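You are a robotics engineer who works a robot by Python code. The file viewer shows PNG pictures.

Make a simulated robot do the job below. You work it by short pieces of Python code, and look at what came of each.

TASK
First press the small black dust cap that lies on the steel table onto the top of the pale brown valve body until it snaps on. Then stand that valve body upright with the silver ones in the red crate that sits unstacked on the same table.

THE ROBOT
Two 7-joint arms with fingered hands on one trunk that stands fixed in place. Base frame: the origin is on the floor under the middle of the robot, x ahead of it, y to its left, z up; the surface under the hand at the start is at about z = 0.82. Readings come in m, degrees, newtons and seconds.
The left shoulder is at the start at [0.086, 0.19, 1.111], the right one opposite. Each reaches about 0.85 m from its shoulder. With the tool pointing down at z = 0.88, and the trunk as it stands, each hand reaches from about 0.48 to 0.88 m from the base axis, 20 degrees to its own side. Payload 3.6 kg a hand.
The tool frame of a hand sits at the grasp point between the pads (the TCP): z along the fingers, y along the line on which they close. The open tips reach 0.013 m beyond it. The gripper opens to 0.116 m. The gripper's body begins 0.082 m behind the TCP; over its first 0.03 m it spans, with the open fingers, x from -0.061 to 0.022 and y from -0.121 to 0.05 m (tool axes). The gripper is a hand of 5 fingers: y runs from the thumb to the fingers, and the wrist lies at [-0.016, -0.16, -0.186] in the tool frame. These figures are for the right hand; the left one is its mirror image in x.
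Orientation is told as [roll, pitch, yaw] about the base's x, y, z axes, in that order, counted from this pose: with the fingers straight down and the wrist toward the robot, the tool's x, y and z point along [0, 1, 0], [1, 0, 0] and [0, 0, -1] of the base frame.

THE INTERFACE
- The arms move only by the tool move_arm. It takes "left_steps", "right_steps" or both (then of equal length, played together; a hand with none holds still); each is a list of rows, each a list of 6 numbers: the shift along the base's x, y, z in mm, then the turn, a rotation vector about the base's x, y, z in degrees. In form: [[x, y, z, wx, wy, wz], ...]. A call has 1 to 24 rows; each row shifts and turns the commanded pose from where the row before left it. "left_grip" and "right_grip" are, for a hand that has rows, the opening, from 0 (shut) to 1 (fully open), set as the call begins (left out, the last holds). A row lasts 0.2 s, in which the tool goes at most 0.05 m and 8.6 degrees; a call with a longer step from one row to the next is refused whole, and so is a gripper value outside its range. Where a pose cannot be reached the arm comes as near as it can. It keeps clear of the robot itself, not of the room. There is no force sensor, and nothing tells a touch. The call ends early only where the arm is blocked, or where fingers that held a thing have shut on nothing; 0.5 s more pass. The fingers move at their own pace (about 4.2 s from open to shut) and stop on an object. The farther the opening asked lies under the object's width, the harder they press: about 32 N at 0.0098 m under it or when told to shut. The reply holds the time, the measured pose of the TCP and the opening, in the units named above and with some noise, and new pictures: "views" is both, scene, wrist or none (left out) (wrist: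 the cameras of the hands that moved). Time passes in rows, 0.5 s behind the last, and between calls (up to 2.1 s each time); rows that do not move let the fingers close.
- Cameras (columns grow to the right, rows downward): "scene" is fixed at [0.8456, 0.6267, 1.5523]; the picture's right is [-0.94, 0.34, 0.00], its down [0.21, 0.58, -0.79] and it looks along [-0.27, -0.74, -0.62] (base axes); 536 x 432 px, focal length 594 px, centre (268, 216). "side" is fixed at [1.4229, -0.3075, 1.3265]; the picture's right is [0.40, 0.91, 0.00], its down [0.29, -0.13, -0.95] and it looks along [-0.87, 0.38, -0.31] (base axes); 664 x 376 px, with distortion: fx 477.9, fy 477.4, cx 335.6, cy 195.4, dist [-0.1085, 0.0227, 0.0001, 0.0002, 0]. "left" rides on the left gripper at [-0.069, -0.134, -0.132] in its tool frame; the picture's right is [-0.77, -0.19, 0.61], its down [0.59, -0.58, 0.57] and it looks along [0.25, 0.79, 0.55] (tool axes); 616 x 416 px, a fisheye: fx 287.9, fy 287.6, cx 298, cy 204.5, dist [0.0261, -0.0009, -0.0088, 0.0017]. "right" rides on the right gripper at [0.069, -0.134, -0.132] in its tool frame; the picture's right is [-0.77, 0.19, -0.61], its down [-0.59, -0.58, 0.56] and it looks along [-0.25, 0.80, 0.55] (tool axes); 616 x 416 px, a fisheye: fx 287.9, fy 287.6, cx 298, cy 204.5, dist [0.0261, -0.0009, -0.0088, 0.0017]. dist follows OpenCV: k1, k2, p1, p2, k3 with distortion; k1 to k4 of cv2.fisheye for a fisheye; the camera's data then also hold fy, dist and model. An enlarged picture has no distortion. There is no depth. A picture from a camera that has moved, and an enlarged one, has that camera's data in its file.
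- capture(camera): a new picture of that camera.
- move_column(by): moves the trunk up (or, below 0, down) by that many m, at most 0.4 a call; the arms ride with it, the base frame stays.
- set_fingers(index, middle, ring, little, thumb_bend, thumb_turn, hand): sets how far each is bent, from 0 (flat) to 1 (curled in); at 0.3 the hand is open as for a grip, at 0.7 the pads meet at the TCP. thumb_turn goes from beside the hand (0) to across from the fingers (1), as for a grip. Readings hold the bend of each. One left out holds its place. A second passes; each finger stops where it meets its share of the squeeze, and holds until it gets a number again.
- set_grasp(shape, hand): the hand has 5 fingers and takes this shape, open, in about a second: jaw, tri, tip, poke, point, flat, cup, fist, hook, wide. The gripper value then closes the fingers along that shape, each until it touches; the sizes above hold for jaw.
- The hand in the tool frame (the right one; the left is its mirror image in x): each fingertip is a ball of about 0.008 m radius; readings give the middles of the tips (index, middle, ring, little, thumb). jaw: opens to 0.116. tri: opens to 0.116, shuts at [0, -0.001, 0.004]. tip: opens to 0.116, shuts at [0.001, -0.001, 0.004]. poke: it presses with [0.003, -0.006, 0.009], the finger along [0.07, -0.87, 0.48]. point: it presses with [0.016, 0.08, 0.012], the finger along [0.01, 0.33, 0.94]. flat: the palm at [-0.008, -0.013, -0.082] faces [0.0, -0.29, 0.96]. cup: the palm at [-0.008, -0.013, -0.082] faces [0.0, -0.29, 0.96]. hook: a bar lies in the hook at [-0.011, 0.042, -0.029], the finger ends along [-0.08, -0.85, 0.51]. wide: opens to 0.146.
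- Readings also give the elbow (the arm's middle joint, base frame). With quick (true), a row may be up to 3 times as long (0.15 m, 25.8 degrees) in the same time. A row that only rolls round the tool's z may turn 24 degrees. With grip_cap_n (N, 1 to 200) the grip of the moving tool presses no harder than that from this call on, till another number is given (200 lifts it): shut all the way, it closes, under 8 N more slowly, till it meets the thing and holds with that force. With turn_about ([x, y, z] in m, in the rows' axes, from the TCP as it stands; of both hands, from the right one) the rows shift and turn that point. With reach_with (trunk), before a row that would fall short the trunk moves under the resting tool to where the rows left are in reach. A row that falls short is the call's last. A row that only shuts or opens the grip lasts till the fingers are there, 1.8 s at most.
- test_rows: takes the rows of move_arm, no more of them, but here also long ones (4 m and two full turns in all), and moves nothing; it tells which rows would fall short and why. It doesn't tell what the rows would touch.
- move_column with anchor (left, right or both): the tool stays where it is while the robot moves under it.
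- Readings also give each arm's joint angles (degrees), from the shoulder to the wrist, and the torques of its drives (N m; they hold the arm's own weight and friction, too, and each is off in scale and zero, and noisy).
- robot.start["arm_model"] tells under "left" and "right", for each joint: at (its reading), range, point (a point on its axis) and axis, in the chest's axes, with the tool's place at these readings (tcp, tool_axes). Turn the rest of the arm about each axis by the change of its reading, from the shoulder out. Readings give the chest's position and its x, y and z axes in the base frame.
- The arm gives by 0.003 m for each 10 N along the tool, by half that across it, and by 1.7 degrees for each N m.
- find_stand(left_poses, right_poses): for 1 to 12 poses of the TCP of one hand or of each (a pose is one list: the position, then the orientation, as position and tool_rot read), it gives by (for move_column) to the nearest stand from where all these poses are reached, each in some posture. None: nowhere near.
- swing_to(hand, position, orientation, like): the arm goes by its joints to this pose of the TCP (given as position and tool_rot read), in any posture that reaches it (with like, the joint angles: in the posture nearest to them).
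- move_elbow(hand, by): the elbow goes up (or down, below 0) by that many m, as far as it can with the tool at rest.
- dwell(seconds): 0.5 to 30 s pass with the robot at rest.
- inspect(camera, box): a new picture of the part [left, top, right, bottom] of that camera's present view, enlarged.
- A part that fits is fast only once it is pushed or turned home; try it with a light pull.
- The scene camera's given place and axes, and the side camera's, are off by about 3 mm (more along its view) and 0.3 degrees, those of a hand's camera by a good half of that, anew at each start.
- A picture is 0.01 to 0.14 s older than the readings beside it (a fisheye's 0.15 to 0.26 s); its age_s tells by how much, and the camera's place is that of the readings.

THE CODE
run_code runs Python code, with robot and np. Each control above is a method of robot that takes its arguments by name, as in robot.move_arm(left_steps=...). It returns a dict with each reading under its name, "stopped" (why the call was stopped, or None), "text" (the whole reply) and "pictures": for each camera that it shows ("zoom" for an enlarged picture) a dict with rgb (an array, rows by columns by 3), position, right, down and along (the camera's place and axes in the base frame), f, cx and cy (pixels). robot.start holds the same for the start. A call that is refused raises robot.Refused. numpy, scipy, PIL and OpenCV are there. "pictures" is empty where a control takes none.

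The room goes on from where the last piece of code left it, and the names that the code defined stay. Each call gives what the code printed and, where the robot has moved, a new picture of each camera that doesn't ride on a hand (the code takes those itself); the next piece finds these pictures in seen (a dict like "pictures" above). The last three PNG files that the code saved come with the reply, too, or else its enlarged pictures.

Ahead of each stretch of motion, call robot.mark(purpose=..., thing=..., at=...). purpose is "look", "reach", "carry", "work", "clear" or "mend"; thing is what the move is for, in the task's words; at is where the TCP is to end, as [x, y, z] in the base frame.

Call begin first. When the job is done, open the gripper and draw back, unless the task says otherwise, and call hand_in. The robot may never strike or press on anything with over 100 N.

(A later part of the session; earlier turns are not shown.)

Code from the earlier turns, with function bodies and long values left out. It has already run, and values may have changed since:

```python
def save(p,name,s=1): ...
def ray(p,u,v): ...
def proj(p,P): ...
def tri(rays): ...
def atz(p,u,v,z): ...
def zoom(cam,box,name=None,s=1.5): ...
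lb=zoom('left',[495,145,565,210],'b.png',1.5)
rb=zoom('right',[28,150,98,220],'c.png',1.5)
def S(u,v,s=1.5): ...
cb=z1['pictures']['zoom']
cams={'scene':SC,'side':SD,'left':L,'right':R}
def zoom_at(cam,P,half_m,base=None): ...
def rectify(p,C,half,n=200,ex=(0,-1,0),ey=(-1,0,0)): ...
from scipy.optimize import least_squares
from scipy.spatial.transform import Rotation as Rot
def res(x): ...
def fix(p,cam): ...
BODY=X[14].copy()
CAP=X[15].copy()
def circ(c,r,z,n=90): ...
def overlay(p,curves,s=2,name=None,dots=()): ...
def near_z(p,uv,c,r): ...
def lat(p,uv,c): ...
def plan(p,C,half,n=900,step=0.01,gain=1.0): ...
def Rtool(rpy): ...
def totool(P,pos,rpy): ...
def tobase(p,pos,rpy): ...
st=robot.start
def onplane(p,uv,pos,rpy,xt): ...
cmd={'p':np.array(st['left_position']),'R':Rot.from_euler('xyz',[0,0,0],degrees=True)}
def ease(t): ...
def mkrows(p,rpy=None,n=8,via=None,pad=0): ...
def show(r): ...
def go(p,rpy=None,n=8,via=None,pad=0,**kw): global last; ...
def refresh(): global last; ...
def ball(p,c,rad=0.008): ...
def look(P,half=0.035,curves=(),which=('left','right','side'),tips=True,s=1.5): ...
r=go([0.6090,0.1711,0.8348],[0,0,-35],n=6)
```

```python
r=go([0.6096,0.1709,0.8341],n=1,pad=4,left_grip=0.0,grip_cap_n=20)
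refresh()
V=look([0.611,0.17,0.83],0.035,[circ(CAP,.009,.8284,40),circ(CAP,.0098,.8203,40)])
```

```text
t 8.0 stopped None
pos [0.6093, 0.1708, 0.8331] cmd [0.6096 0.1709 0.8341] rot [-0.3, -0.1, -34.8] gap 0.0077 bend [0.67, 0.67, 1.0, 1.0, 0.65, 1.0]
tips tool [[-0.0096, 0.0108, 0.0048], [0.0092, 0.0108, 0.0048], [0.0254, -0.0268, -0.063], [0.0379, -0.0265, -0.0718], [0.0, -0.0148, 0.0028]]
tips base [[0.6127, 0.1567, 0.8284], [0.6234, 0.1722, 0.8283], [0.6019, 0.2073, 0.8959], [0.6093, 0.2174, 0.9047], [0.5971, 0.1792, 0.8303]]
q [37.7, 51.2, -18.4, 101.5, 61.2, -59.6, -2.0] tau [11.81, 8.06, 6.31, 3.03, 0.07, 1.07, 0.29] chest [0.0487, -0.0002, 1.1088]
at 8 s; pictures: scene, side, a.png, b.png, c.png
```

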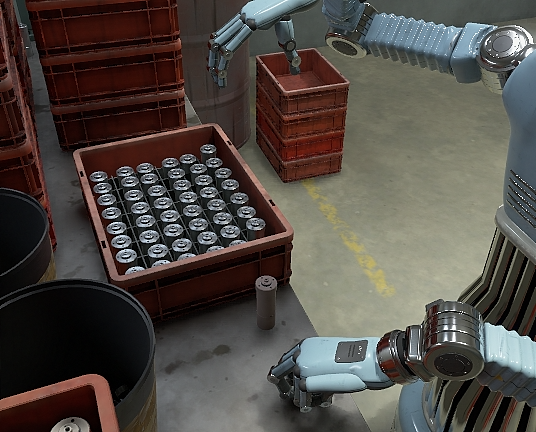

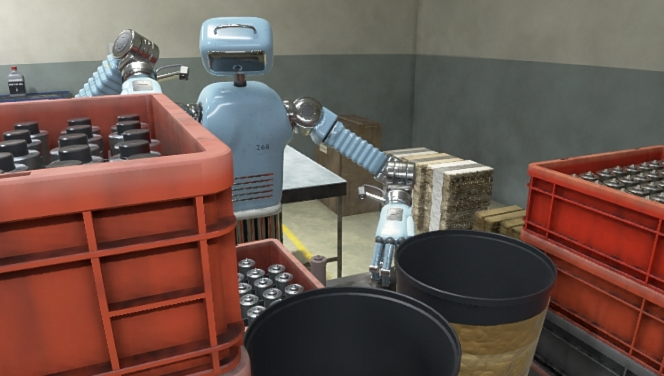

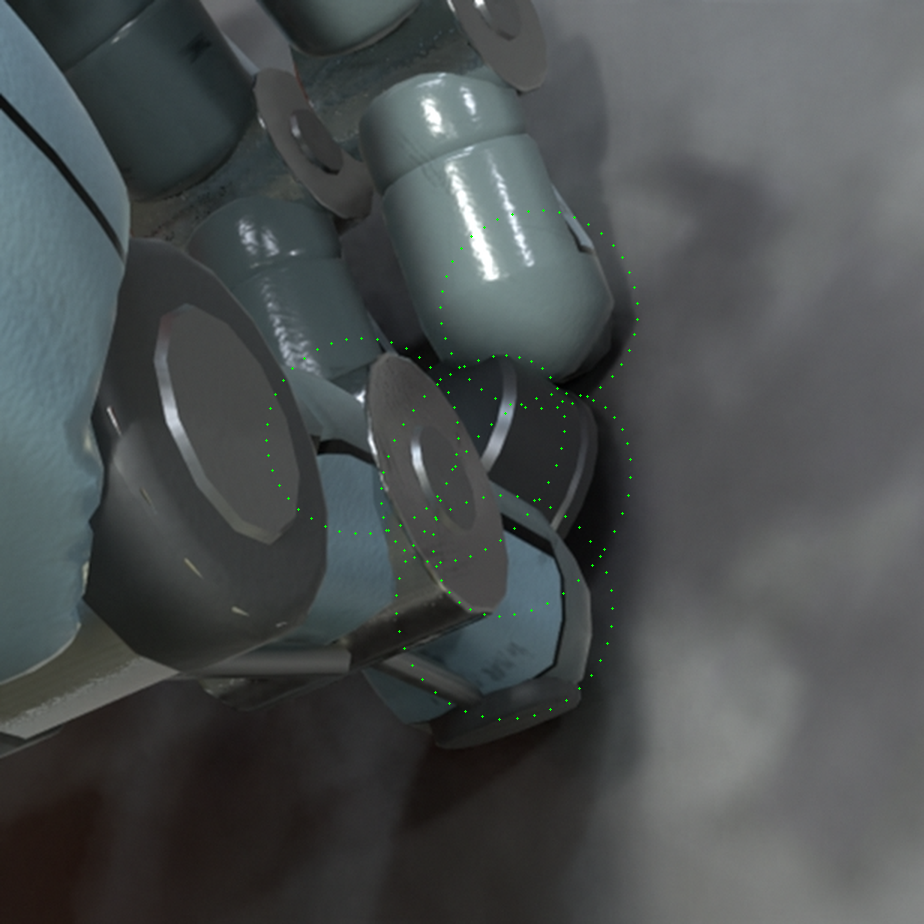

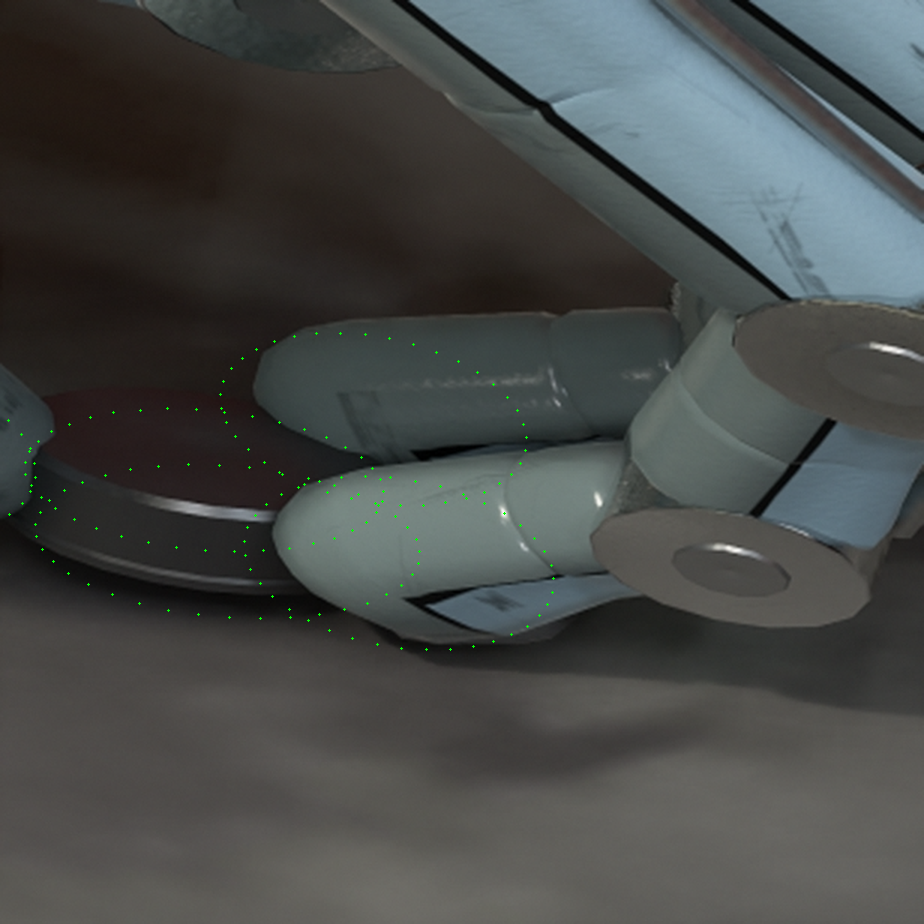

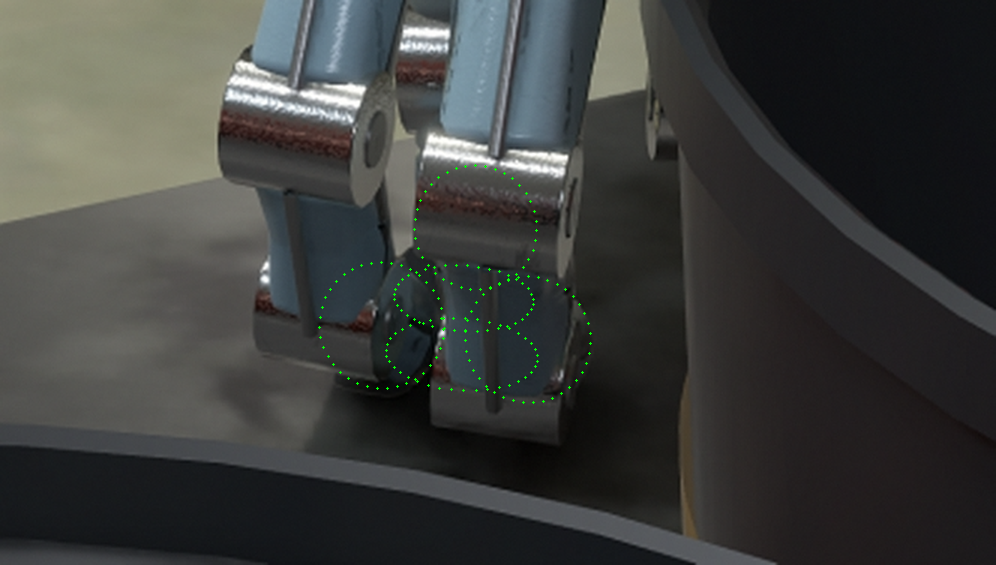

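```python
def capcirc(c,ax,h,r,n=360):
    ax=ax/np.linalg.norm(ax); a=np.cross([0,1,0],ax);a/=np.linalg.norm(a);b=np.cross(ax,a)
    t=np.linspace(0,2*np.pi,n)[:,None]; return c+ax*h+r*(np.cos(t)*a+np.sin(t)*b)
def fitcap(data,c0):
    def rs(x):
        ax=np.array([x[3],x[4],1.]); out=[]
        for p,(h,r),pts in data:
            C=capcirc(x[:3],ax,h,r,1500)
            for uv in pts:
                o,d=ray(p,*S(*uv)); w=np.cross(C-o,d); D=np.linalg.norm(w,axis=1); i=D.argmin()
                tg=C[(i+1)%1499]-C[i-1]; n=np.cross(d,tg); n/=np.linalg.norm(n)
                out.append((C[i]-o)@n*1000)
        return np.array(out)
    s=least_squares(rs,np.r_[c0,0,0],diff_step=None,x_scale=[.001]*3+[.1]*2)
    ax=np.array([s.x[3],s.x[4],1.]); ax/=np.linalg.norm(ax)
    return s.x[:3],ax,np.sqrt(np.mean(s.fun**2))
TOP=(0.0084,0.0092); LIP=(0.0010,0.0096)
data=[(V['left'],TOP,[(507,362),(510,390),(505,420),(495,447),(485,467)]),(V['left'],LIP,[(583,410),(584,440),(578,475),(567,505),(555,528)]),
(V['right'],TOP,[(45,460),(80,482),(140,500),(200,511),(270,517),(60,396),(120,388),(200,391),(250,400)]),(V['right'],LIP,[(30,525),(80,555),(150,575),(220,583),(285,586)])]
c,ax,e=fitcap(data,[.6106,.17,.821]); print(c,ax,e,np.degrees(np.arccos(ax[2])))
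print('tool',totool(c,last['left_position'],last['left_tool_rot']),ax@Rtool(last['left_tool_rot']))
cv=[capcirc(c,ax,*TOP,50),capcirc(c,ax,*LIP,50)]
V=look([0.611,0.17,0.827],0.025,cv,which=('left','right','scene'),tips=False)
```

```text
[0.6092 0.1708 0.8227] [0.2857 0.0057 0.9583] 0.3867569311323727 16.6063465932292
tool [ 0.     -0.0001  0.0104] [ 0.1628  0.233  -0.9588]
at 8 s; pictures: a.png, b.png, c.png
```

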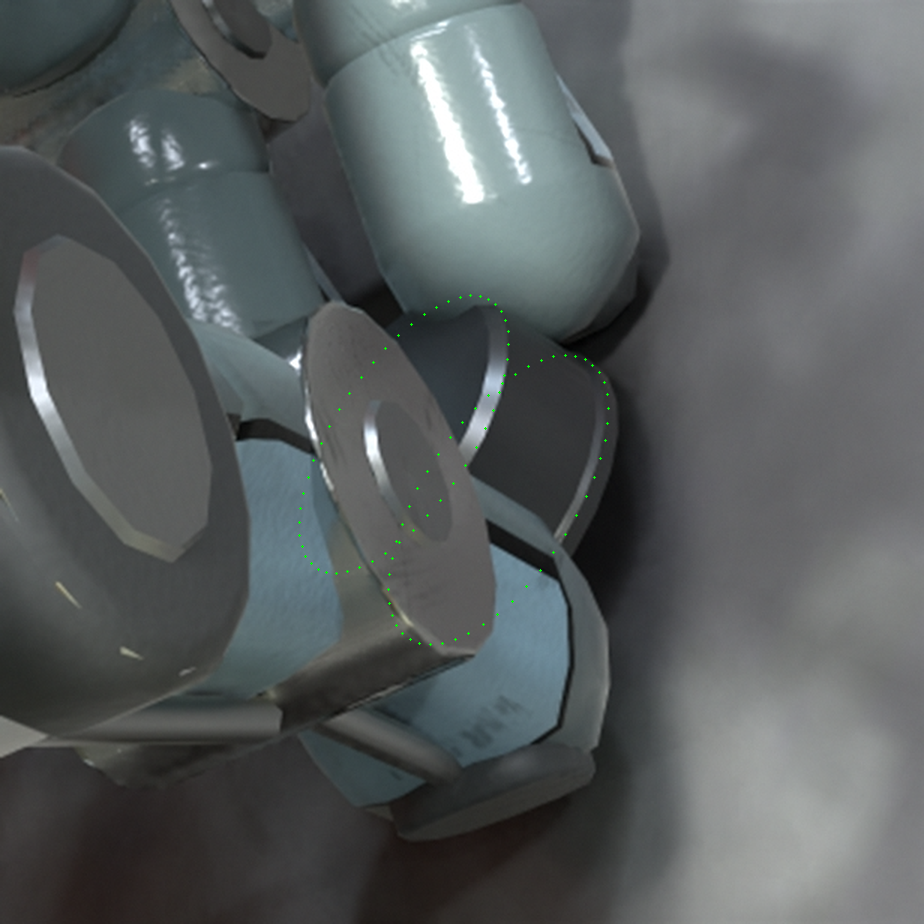

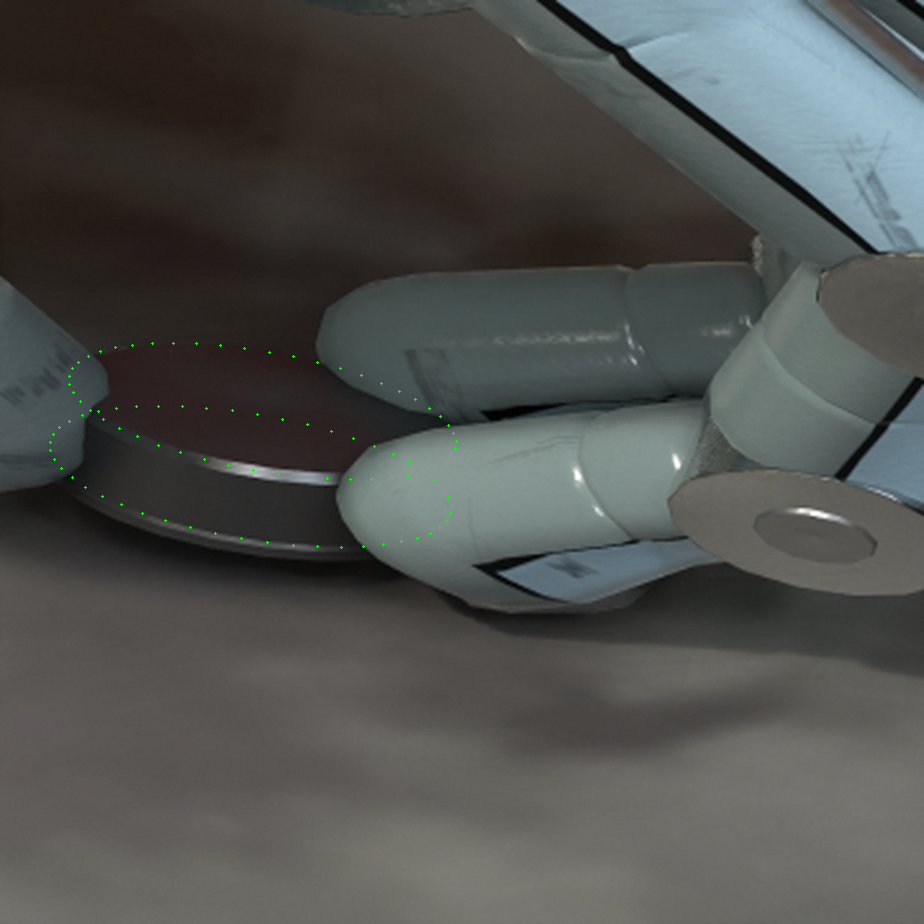

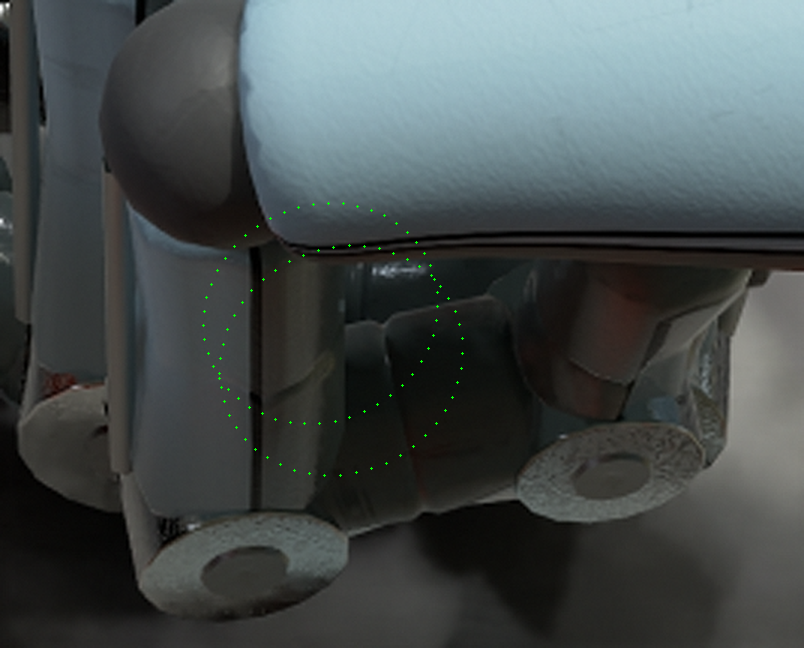

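```python
r=go(cmd['p'],n=1,pad=1,left_grip=0.0,grip_cap_n=6)
refresh()
V=look([0.611,0.17,0.827],0.025,cv,which=('left','right'),tips=False)
```

```text
t 8.7 stopped None
pos [0.6102, 0.1706, 0.8333] cmd [0.6096 0.1709 0.8341] rot [-0.3, -0.1, -34.8] gap 0.0091 bend [0.67, 0.68, 1.0, 1.0, 0.65, 1.0]
tips tool [[-0.0096, 0.0108, 0.0048], [0.0098, 0.0104, 0.0042], [0.0262, -0.0252, -0.0651], [0.0383, -0.0273, -0.0724], [-0.0014, -0.0159, 0.0032]]
tips base [[0.6136, 0.1565, 0.8286], [0.6243, 0.1727, 0.8291], [0.6046, 0.2068, 0.8982], [0.6098, 0.218, 0.9055], [0.5963, 0.1785, 0.8301]]
q [37.7, 51.2, -18.5, 101.5, 61.2, -59.6, -2.0] tau [12.64, 8.17, 6.78, 2.94, -0.1, 1.17, 0.18] chest [0.0488, -0.0002, 1.1088]
at 9 s; pictures: scene, side, a.png, b.png
```

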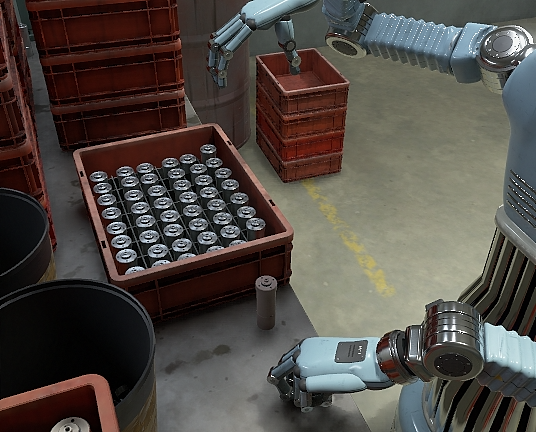

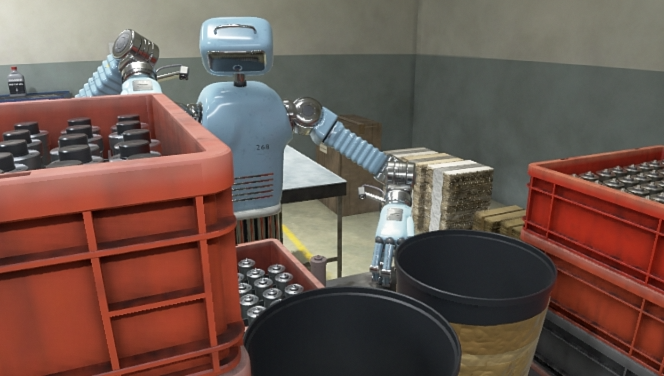

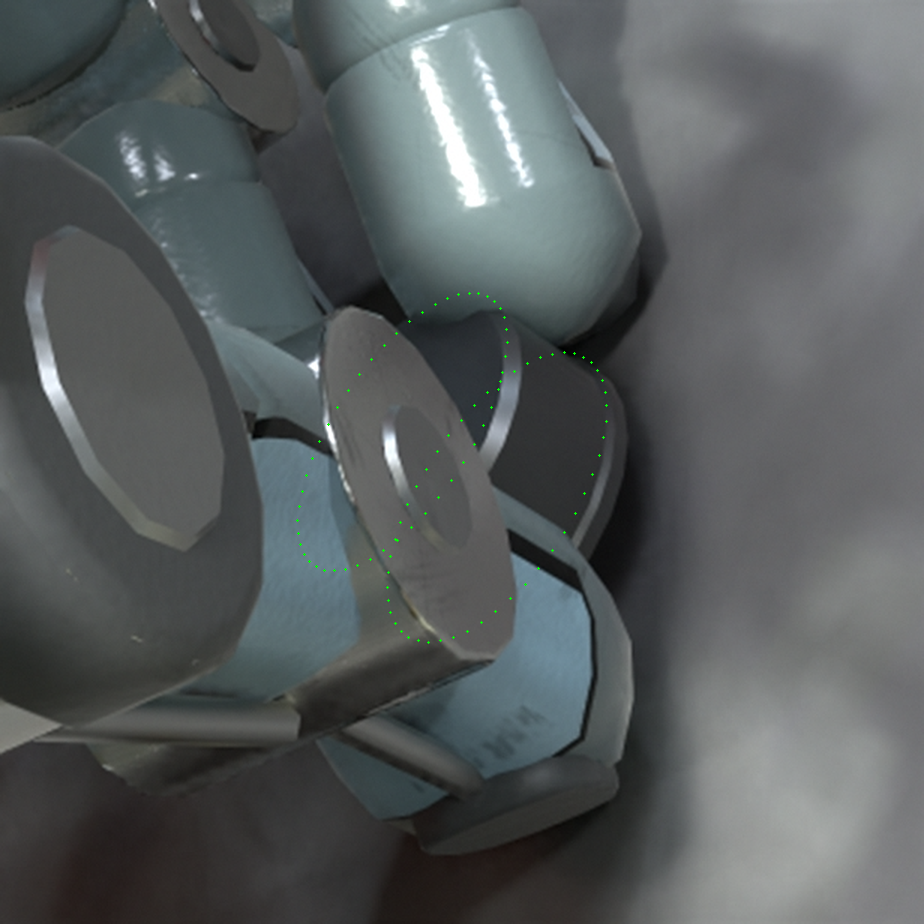

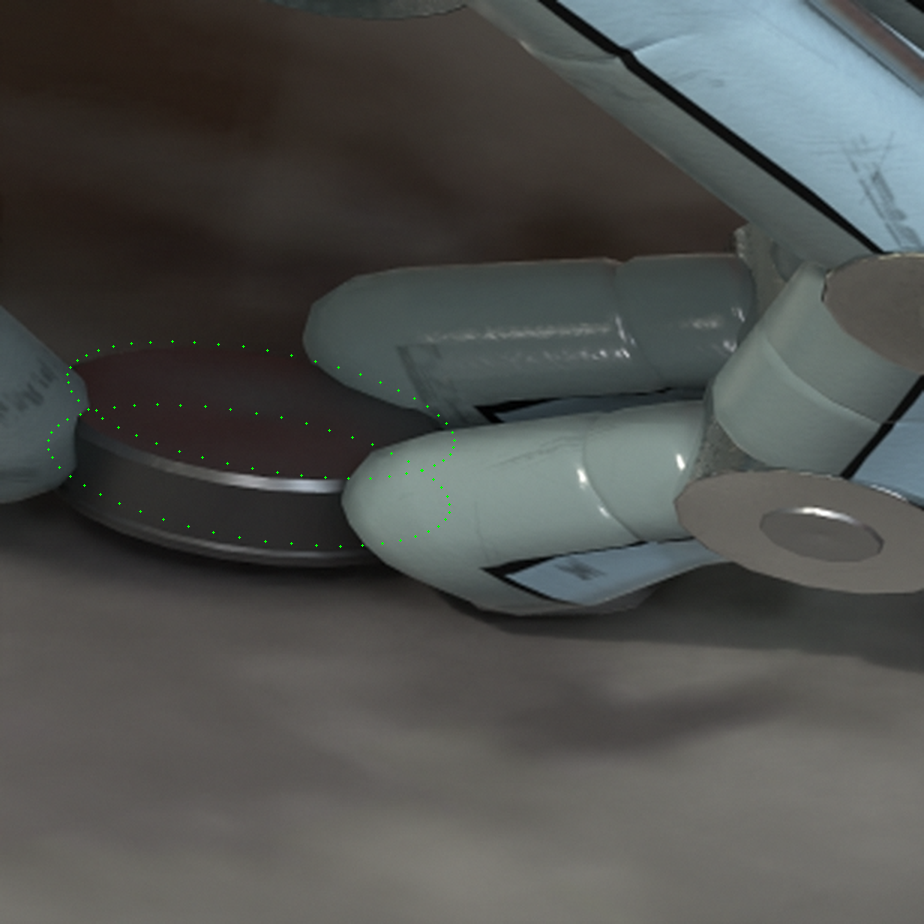

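```python
robot.mark(purpose='carry',thing='small black dust cap',at=[0.6215,0.0128,0.925])
capt=np.array([-0.0005,-0.0008,0.0106])
rpy=[0,-7,-35]
tgt=np.array([BODY[0],BODY[1],0.928])-Rtool(rpy)@capt
print(tgt)
r=go(tgt,rpy,n=14,via=[[0.6096,0.171,0.96],[0.621,0.03,0.99]],pad=1)
refresh()
bc=[circ(BODY,.0165,.9112,60),circ(BODY,.0081,.9155,40)]
V=look([BODY[0],BODY[1],0.923],0.028,bc,tips=False)
```

```text
[0.6216 0.0133 0.9386]
t 11.8 stopped None
pos [0.6219, 0.0134, 0.9375] cmd [0.6216 0.0133 0.9386] rot [-0.1, -6.9, -35.0] gap 0.0095 bend [0.68, 0.67, 1.0, 1.0, 0.65, 1.0]
tips tool [[-0.0107, 0.0104, 0.0039], [0.0097, 0.0123, 0.0051], [0.0262, -0.0252, -0.0651], [0.0383, -0.0273, -0.0724], [-0.0008, -0.0156, 0.0026]]
tips base [[0.6246, -0.0016, 0.9349], [0.638, 0.014, 0.9339], [0.6101, 0.0538, 0.9991], [0.6146, 0.0654, 1.006], [0.609, 0.0214, 0.933]]
q [56.3, 39.0, -27.5, 107.8, 45.3, -69.5, 21.0] tau [15.2, 4.73, 6.89, 2.92, -0.51, 1.5, 0.26] chest [0.0489, -0.0002, 1.1088]
at 12 s; pictures: scene, side, a.png, b.png, c.png
```

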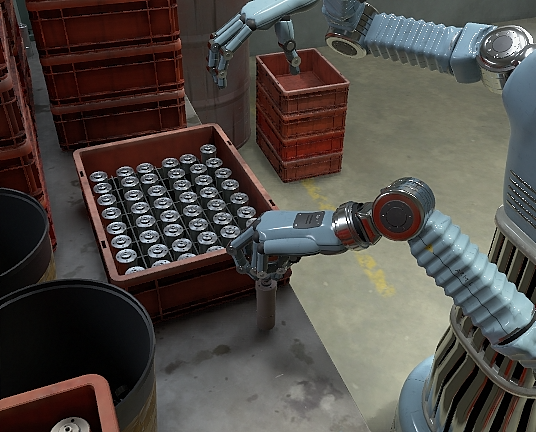

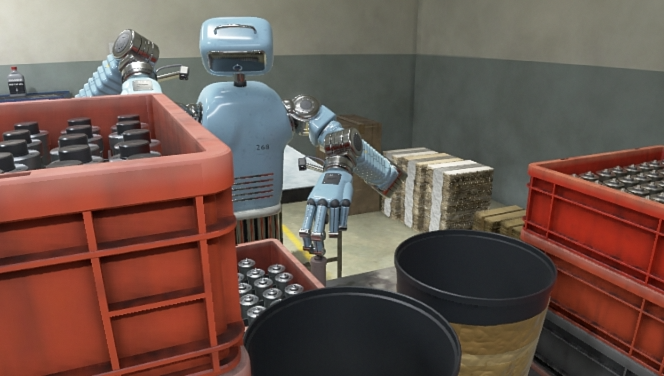

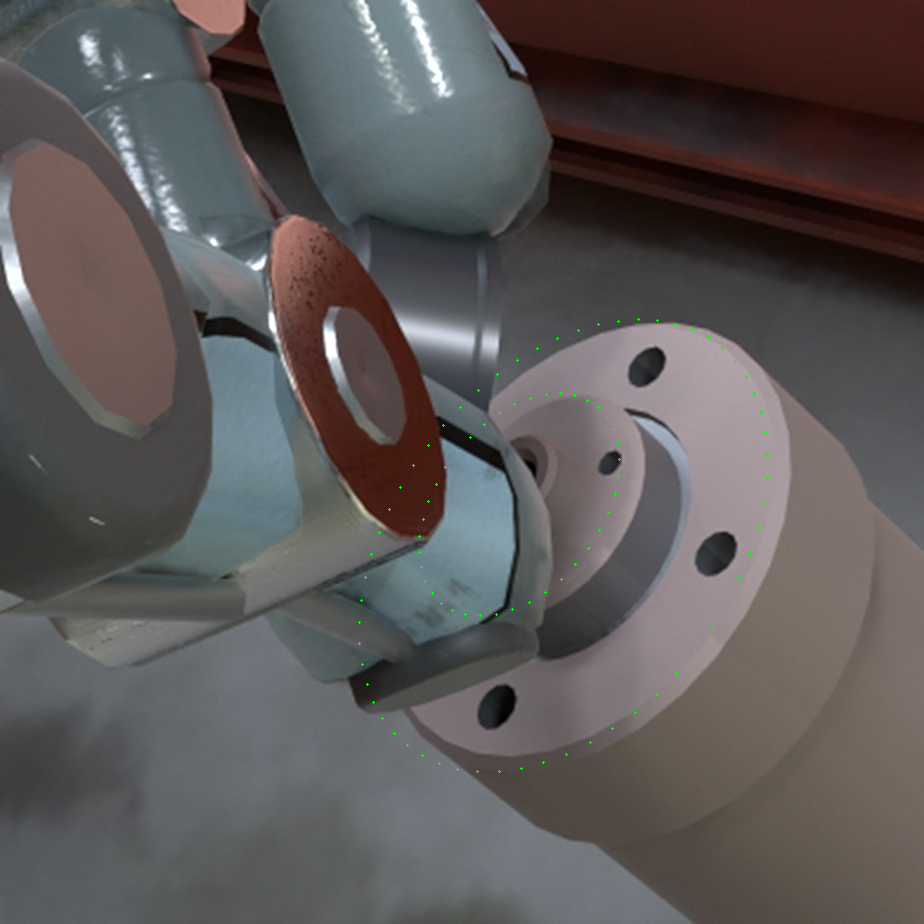

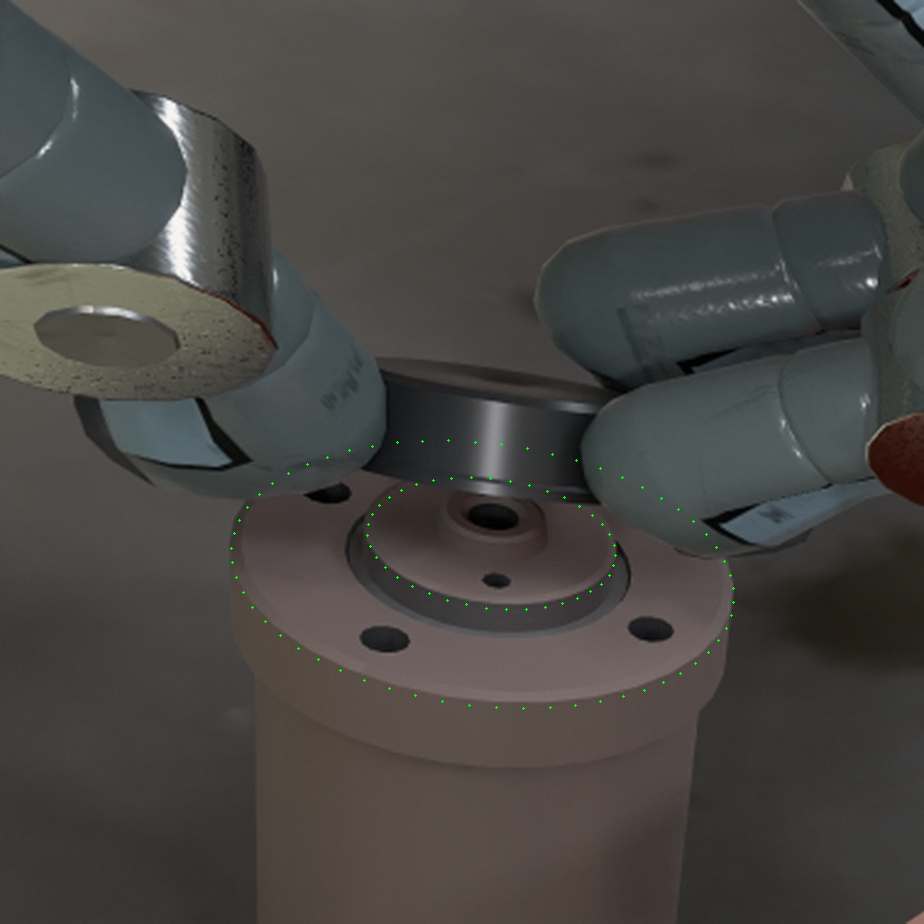

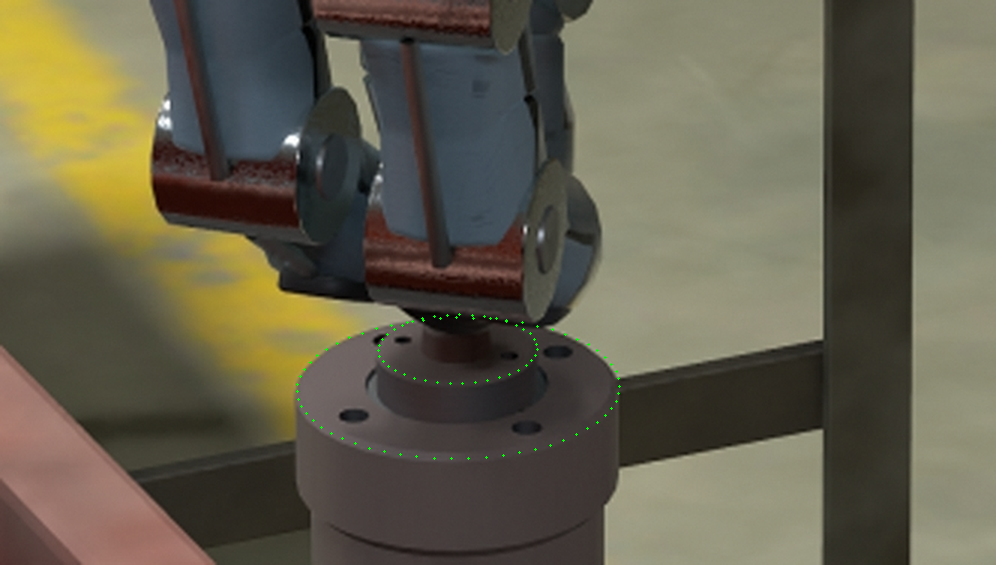

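```python
Vs=fix(zoom_at('scene',[BODY[0],BODY[1],0.923],0.028),'scene')
def bright(p,g=0.6):
    q=dict(p); q['rgb']=(255*(p['rgb']/255.)**g).astype(np.uint8); return q
overlay(bright(Vs),bc,2,'a.png')
overlay(bright(V['side']),[],1.5,'b.png')
# bolt holes
g=fix(cb,'scene'); rbf=fix(rb,'right'); lbf=fix(lb,'left')
BOLT=[tri([ray(g,*a),ray(lbf,*S(*b)),ray(rbf,*S(*c_))]) for a,b,c_ in [((210,140),(311,342),(579,307)),((272,150),(337,408),(436,310)),((286,107),(473,379),(467,389)),((225,96),(442,312),(610,384))]]
print(BOLT)
BOLT=np.array([b[0] for b in BOLT]); print(BOLT.mean(0))
for k in V: print(k,(proj(V[k],BOLT)+.5)*1.5-.5)
```

```text
[(array([0.6341, 0.0153, 0.9117]), [0.1, 0.0, 0.1]), (array([0.619 , 0.0249, 0.9117]), [0.1, 0.2, 0.1]), (array([0.6093, 0.0099, 0.9117]), [0.1, 0.1, 0.1]), (array([0.6243, 0.0002, 0.9118]), [0.2, 0.2, 0.1])]
[0.6217 0.0126 0.9117]
left [[420.9692 511.8307]
 [474.6076 707.6237]
 [694.0986 554.0095]
 [625.9373 364.3948]]
right [[592.2045 494.705 ]
 [327.3055 499.9015]
 [385.0203 646.9804]
 [650.649  636.5175]]
side [[528.6074 426.3611]
 [558.4645 350.9969]
 [389.1744 338.3455]
 [354.5288 412.6925]]
at 12 s; pictures: a.png, b.png
```

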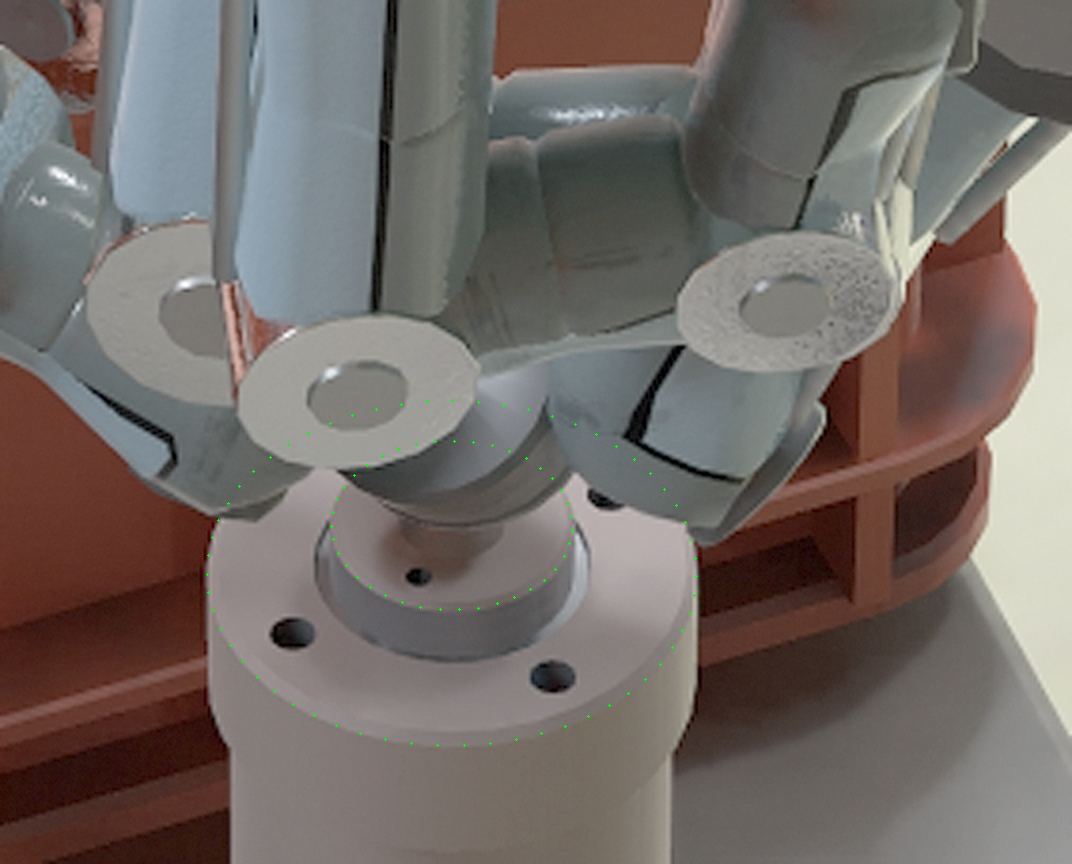

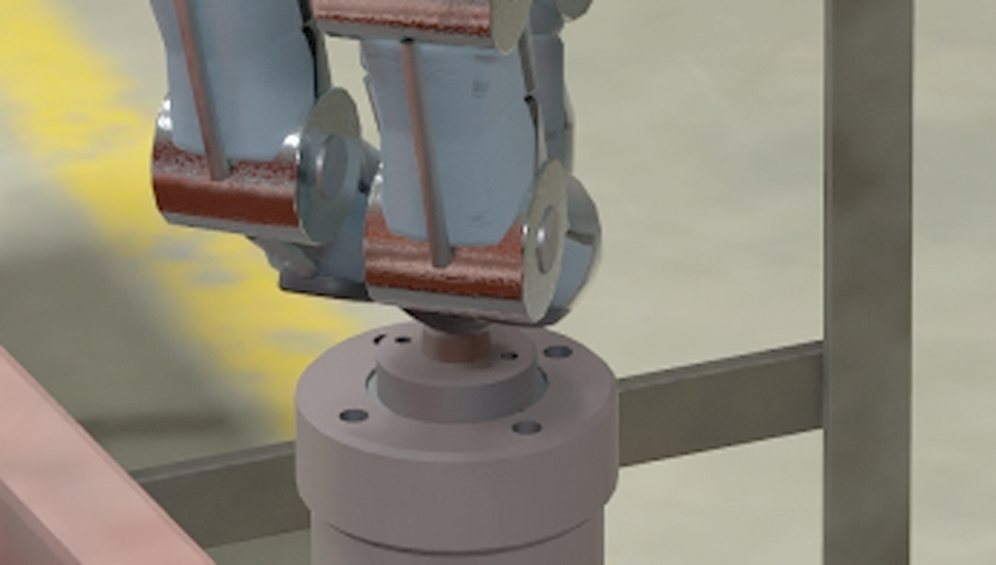

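```python
def shift(p,du,dv,s=1.5):
    q=dict(p); q['cx']=p['cx']+du/s; q['cy']=p['cy']+dv/s; return q
vl=shift(V['left'],21.5,0.5); vr=shift(V['right'],0,-8); vd=shift(V['side'],-1,1.5)
def s2(l): return [((u+.5)*.75-.5,(v+.5)*.75-.5) for u,v in l]
BOT=(0.0002,0.0098)
data=[(vl,TOP,[(364,235),(364,255)]),(vl,LIP,[(481,250),(483,290),(481,330),(476,370),(471,398)]),(vl,BOT,[(499,250),(501,300),(497,360),(492,400)]),
(vr,TOP,[(390,372),(440,387),(500,398),(560,405),(590,408),(400,359),(450,360),(520,367),(580,381)]),(vr,BOT,[(370,471),(420,486),(490,497),(550,502),(595,504)]),
(vd,BOT,[(404,309),(425,324),(455,332),(482,329),(497,323)]),
(Vs,BOT,s2([(340,473),(380,505),(430,524),(480,526),(530,507),(570,474)])),(Vs,TOP,s2([(380,482),(430,494),(480,482),(520,452),(546,408)]))]
c,ax,e=fitcap(data,[.6218,.0126,.927]); print(c,ax,e,np.degrees(np.arccos(ax[2])))
print('tool',totool(c,last['left_position'],last['left_tool_rot']),ax@Rtool(last['left_tool_rot']))
cv=[capcirc(c,ax,*TOP,50),capcirc(c,ax,*BOT,50)]
T=tobase(last['left_fingertips'],last['left_position'],last['left_tool_rot'])[[0,1,4]]
for t in T:
    w=t-c; h=w@ax; print('tip h,r',h,np.linalg.norm(w-h*ax))
for p,nm in ((vl,'a'),(vr,'b'),(Vs,'c')): overlay(bright(p,.8),cv+[ball(p,t) for t in T],1.5,nm+'.png')
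```

```text
[0.6205 0.0108 0.9263] [0.4799 0.3953 0.7832] 0.3619348714244111 38.445755651008064
tool [-0.0029 -0.001   0.0112] [ 0.5978  0.2593 -0.7586]
tip h,r 0.0038464298999388437 0.015092568270214391
tip h,r 0.015623290802981747 0.011360813221959025
tip h,r 0.004009017484819453 0.016626754087849468
at 12 s; pictures: a.png, b.png, c.png
```

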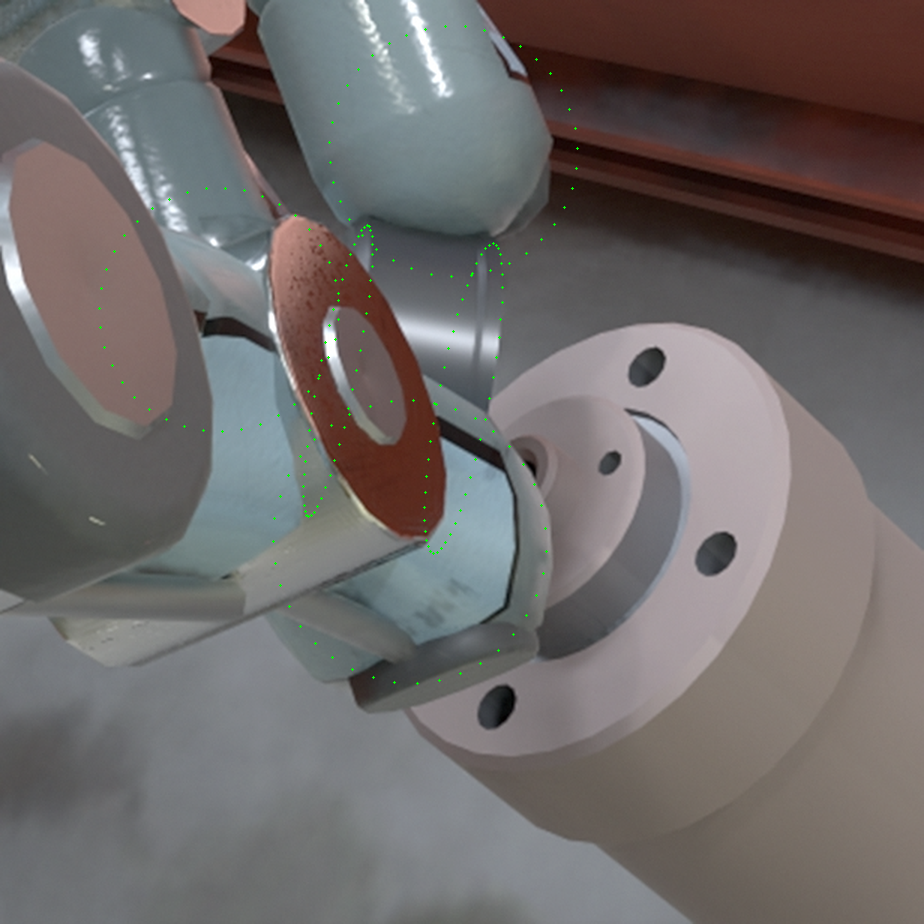

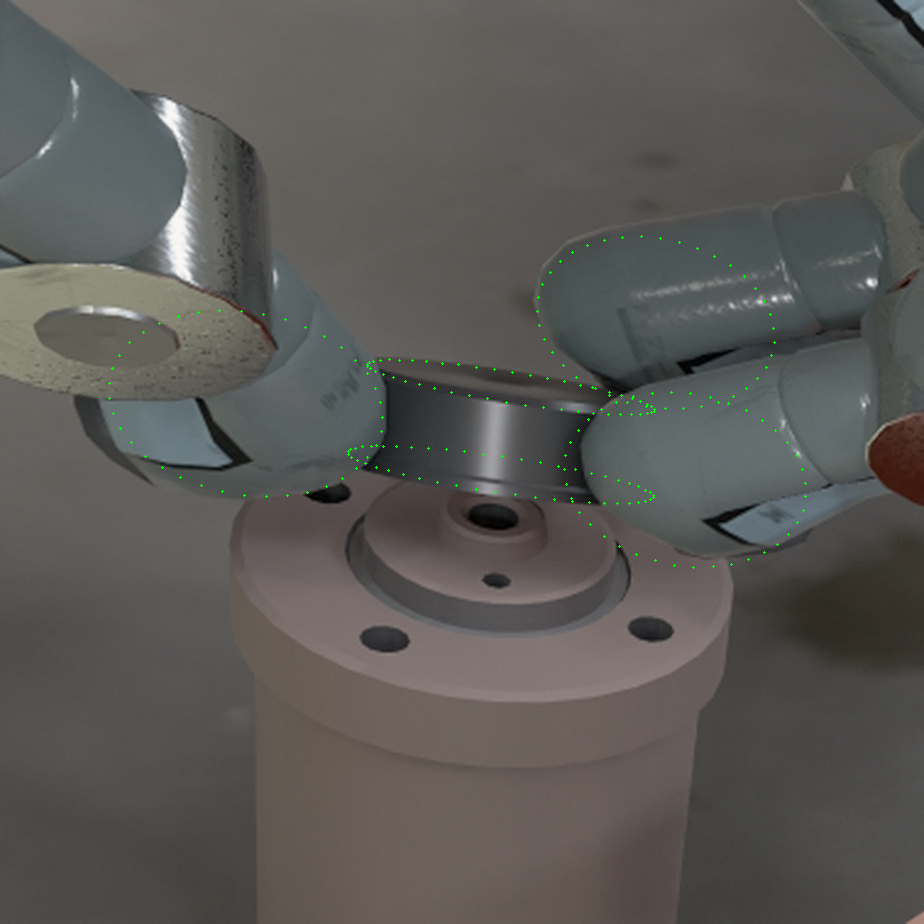

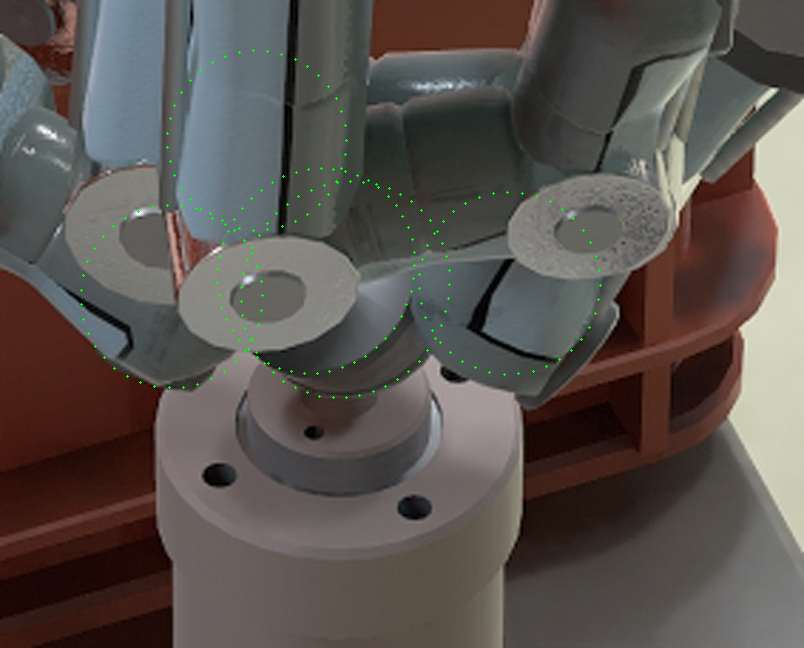

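```python
capt=totool(c,last['left_position'],last['left_tool_rot']); axt=ax@Rtool(last['left_tool_rot'])
def level(axb,Rcur,frac=1.0):
    w=np.cross(axb,[0,0,1.]); ang=np.arcsin(np.linalg.norm(w)); return Rot.from_rotvec(w/np.linalg.norm(w)*ang*frac)*Rcur
Rm=Rot.from_euler('xyz',last['left_tool_rot'],degrees=True)
parts={'iMCP':(-.012,.016,-.092),'iPIP':(-.013,.043,-.037),'iDIP':(-.011,.030,-.007),'iPIPo':(-.013,.05,-.04),'iDIPo':(-.011,.04,-.009),'itip':(-.0107,.0104,.004),'tIP':(0,-.032,-.014),'ttip':(0,-.0156,.0026),'cam':(-.069,-.134,-.132),'wrist':(.016,-.16,-.186)}
for dy in (0,15):
    Rn=Rot.from_euler('z',dy,degrees=True)*level(ax,Rm); rpy=Rn.as_euler('xyz',degrees=True)
    tg=np.array([BODY[0],BODY[1],0.9155])-Rtool(rpy)@capt
    print(dy,rpy,tg)
    for k,v in parts.items(): print('  ',k,tobase(v,tg,rpy))
    rows,_,_=mkrows(tg,rpy,8); print(robot.test_rows(left_steps=rows)['text'])
```

```text
0 [ 38.2386 -15.0278 -42.5845] [0.6173 0.0104 0.926 ]
   iMCP [ 0.5714 -0.0375  0.9928]
   iPIP [ 0.6215 -0.0384  0.9575]
   iDIP [ 0.6301 -0.019   0.9325]
   iPIPo [ 0.6247 -0.0439  0.9615]
   iDIPo [ 0.6361 -0.0262  0.9366]
   itip [ 0.6225 -0.0025  0.9193]
   tIP [0.5866 0.0269 0.9283]
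   ttip [0.6077 0.0214 0.92  ]
   cam [0.4184 0.0086 0.9501]
   wrist [0.4043 0.0668 1.0352]
every row is in reach
left fingertips at the last pose, as now bent (base frame): [[0.623, -0.002, 0.92], [0.632, 0.011, 0.932], [0.573, 0.024, 0.984], [0.572, 0.032, 0.996], [0.607, 0.022, 0.919]]
15 [ 38.2386 -15.0278 -27.5845] [0.618  0.0093 0.926 ]
   iMCP [ 0.5861 -0.0489  0.9928]
   iPIP [ 0.6347 -0.0367  0.9575]
   iDIP [ 0.638  -0.0157  0.9325]
   iPIPo [ 0.6392 -0.0412  0.9615]
   iDIPo [ 0.6456 -0.0211  0.9366]
   itip [ 0.6264 -0.0018  0.9193]
   tIP [0.5841 0.0173 0.9283]
   ttip [0.6059 0.0175 0.92  ]
   cam [ 0.4264 -0.0439  0.9501]
   wrist [0.3977 0.0087 1.0352]
every row is in reach
left fingertips at the last pose, as now bent (base frame): [[0.626, -0.001, 0.92], [0.632, 0.014, 0.932], [0.571, 0.011, 0.984], [0.569, 0.018, 0.996], [0.605, 0.018, 0.919]]
at 12 s; pictures: scene, side
```

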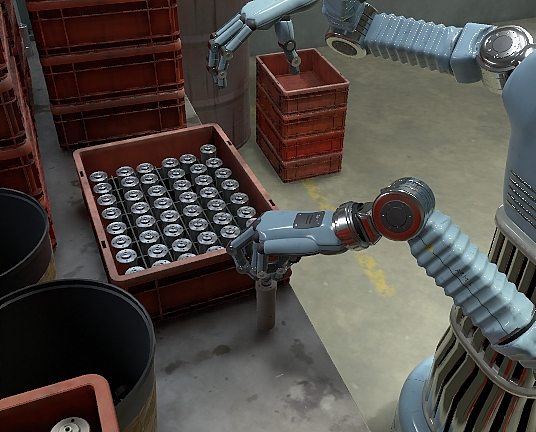

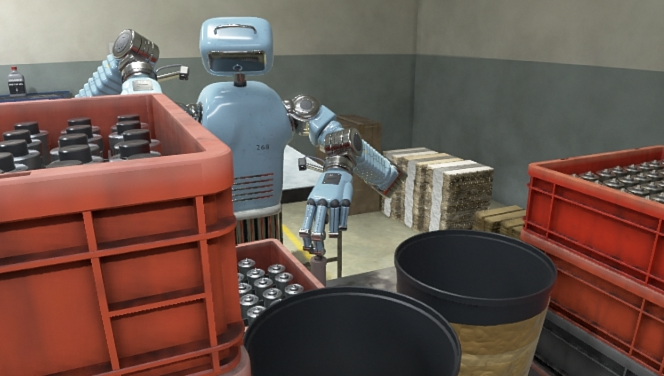

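```python
Rn=Rot.from_euler('z',4,degrees=True)*level(ax,Rm); rpy=Rn.as_euler('xyz',degrees=True)
tg=np.array([BODY[0],BODY[1],0.9245])-Rtool(rpy)@capt
robot.mark(purpose='carry',thing='small black dust cap',at=[float(tg[0]),float(tg[1]),0.926])
r=go(tg,rpy,n=9,pad=1)
refresh()
c=tobase(capt,r['left_position'],r['left_tool_rot']); ax=Rtool(r['left_tool_rot'])@axt; print(c,ax)
cv=[capcirc(c,ax,*TOP,30),capcirc(c,ax,*BOT,30)]
V={}
for cam,nm in (('left','a'),('scene','b'),('side','c')):
    V[cam]=fix(zoom_at(cam,[BODY[0],BODY[1],0.921],0.026),cam); overlay(bright(V[cam],.7),cv,1.5,nm+'.png'); print(cam,((proj(V[cam],np.vstack([BOLT,BODY]))+.5)*1.5-.5).round(1).tolist())
```

```text
t 13.9 stopped None
pos [0.6161, 0.0113, 0.9341] cmd [0.6175 0.0101 0.935 ] rot [38.2, -15.0, -38.5] gap 0.0095 bend [0.68, 0.67, 1.0, 1.0, 0.65, 1.0]
tips tool [[-0.0107, 0.0104, 0.0039], [0.0097, 0.0123, 0.0051], [0.0262, -0.0252, -0.0651], [0.0383, -0.0273, -0.0724], [-0.0008, -0.0156, 0.0026]]
tips base [[0.6222, -0.0012, 0.9274], [0.6317, 0.0127, 0.9392], [0.5712, 0.0219, 0.9926], [0.57, 0.0292, 1.0049], [0.6054, 0.021, 0.9276]]
q [55.2, 36.0, -45.8, 120.3, 0.9, -76.3, 21.6] tau [14.26, 3.25, 6.81, 3.21, -1.4, 0.83, 0.35] chest [0.0488, -0.0003, 1.1088]
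[0.6204 0.0138 0.9236] [0.0008 0.0002 1.    ]
left [[547.3, 505.7], [561.9, 706.6], [648.7, 472.3], [627.4, 279.5], [489.7, 466.5]]
scene [[211.8, 461.7], [424.2, 496.3], [471.8, 348.0], [263.5, 312.6], [342.6, 348.0]]
side [[530.9, 416.5], [562.9, 335.7], [381.4, 322.1], [344.3, 401.8], [454.6, 307.3]]
at 14 s; pictures: scene, side, a.png, b.png, c.png
```

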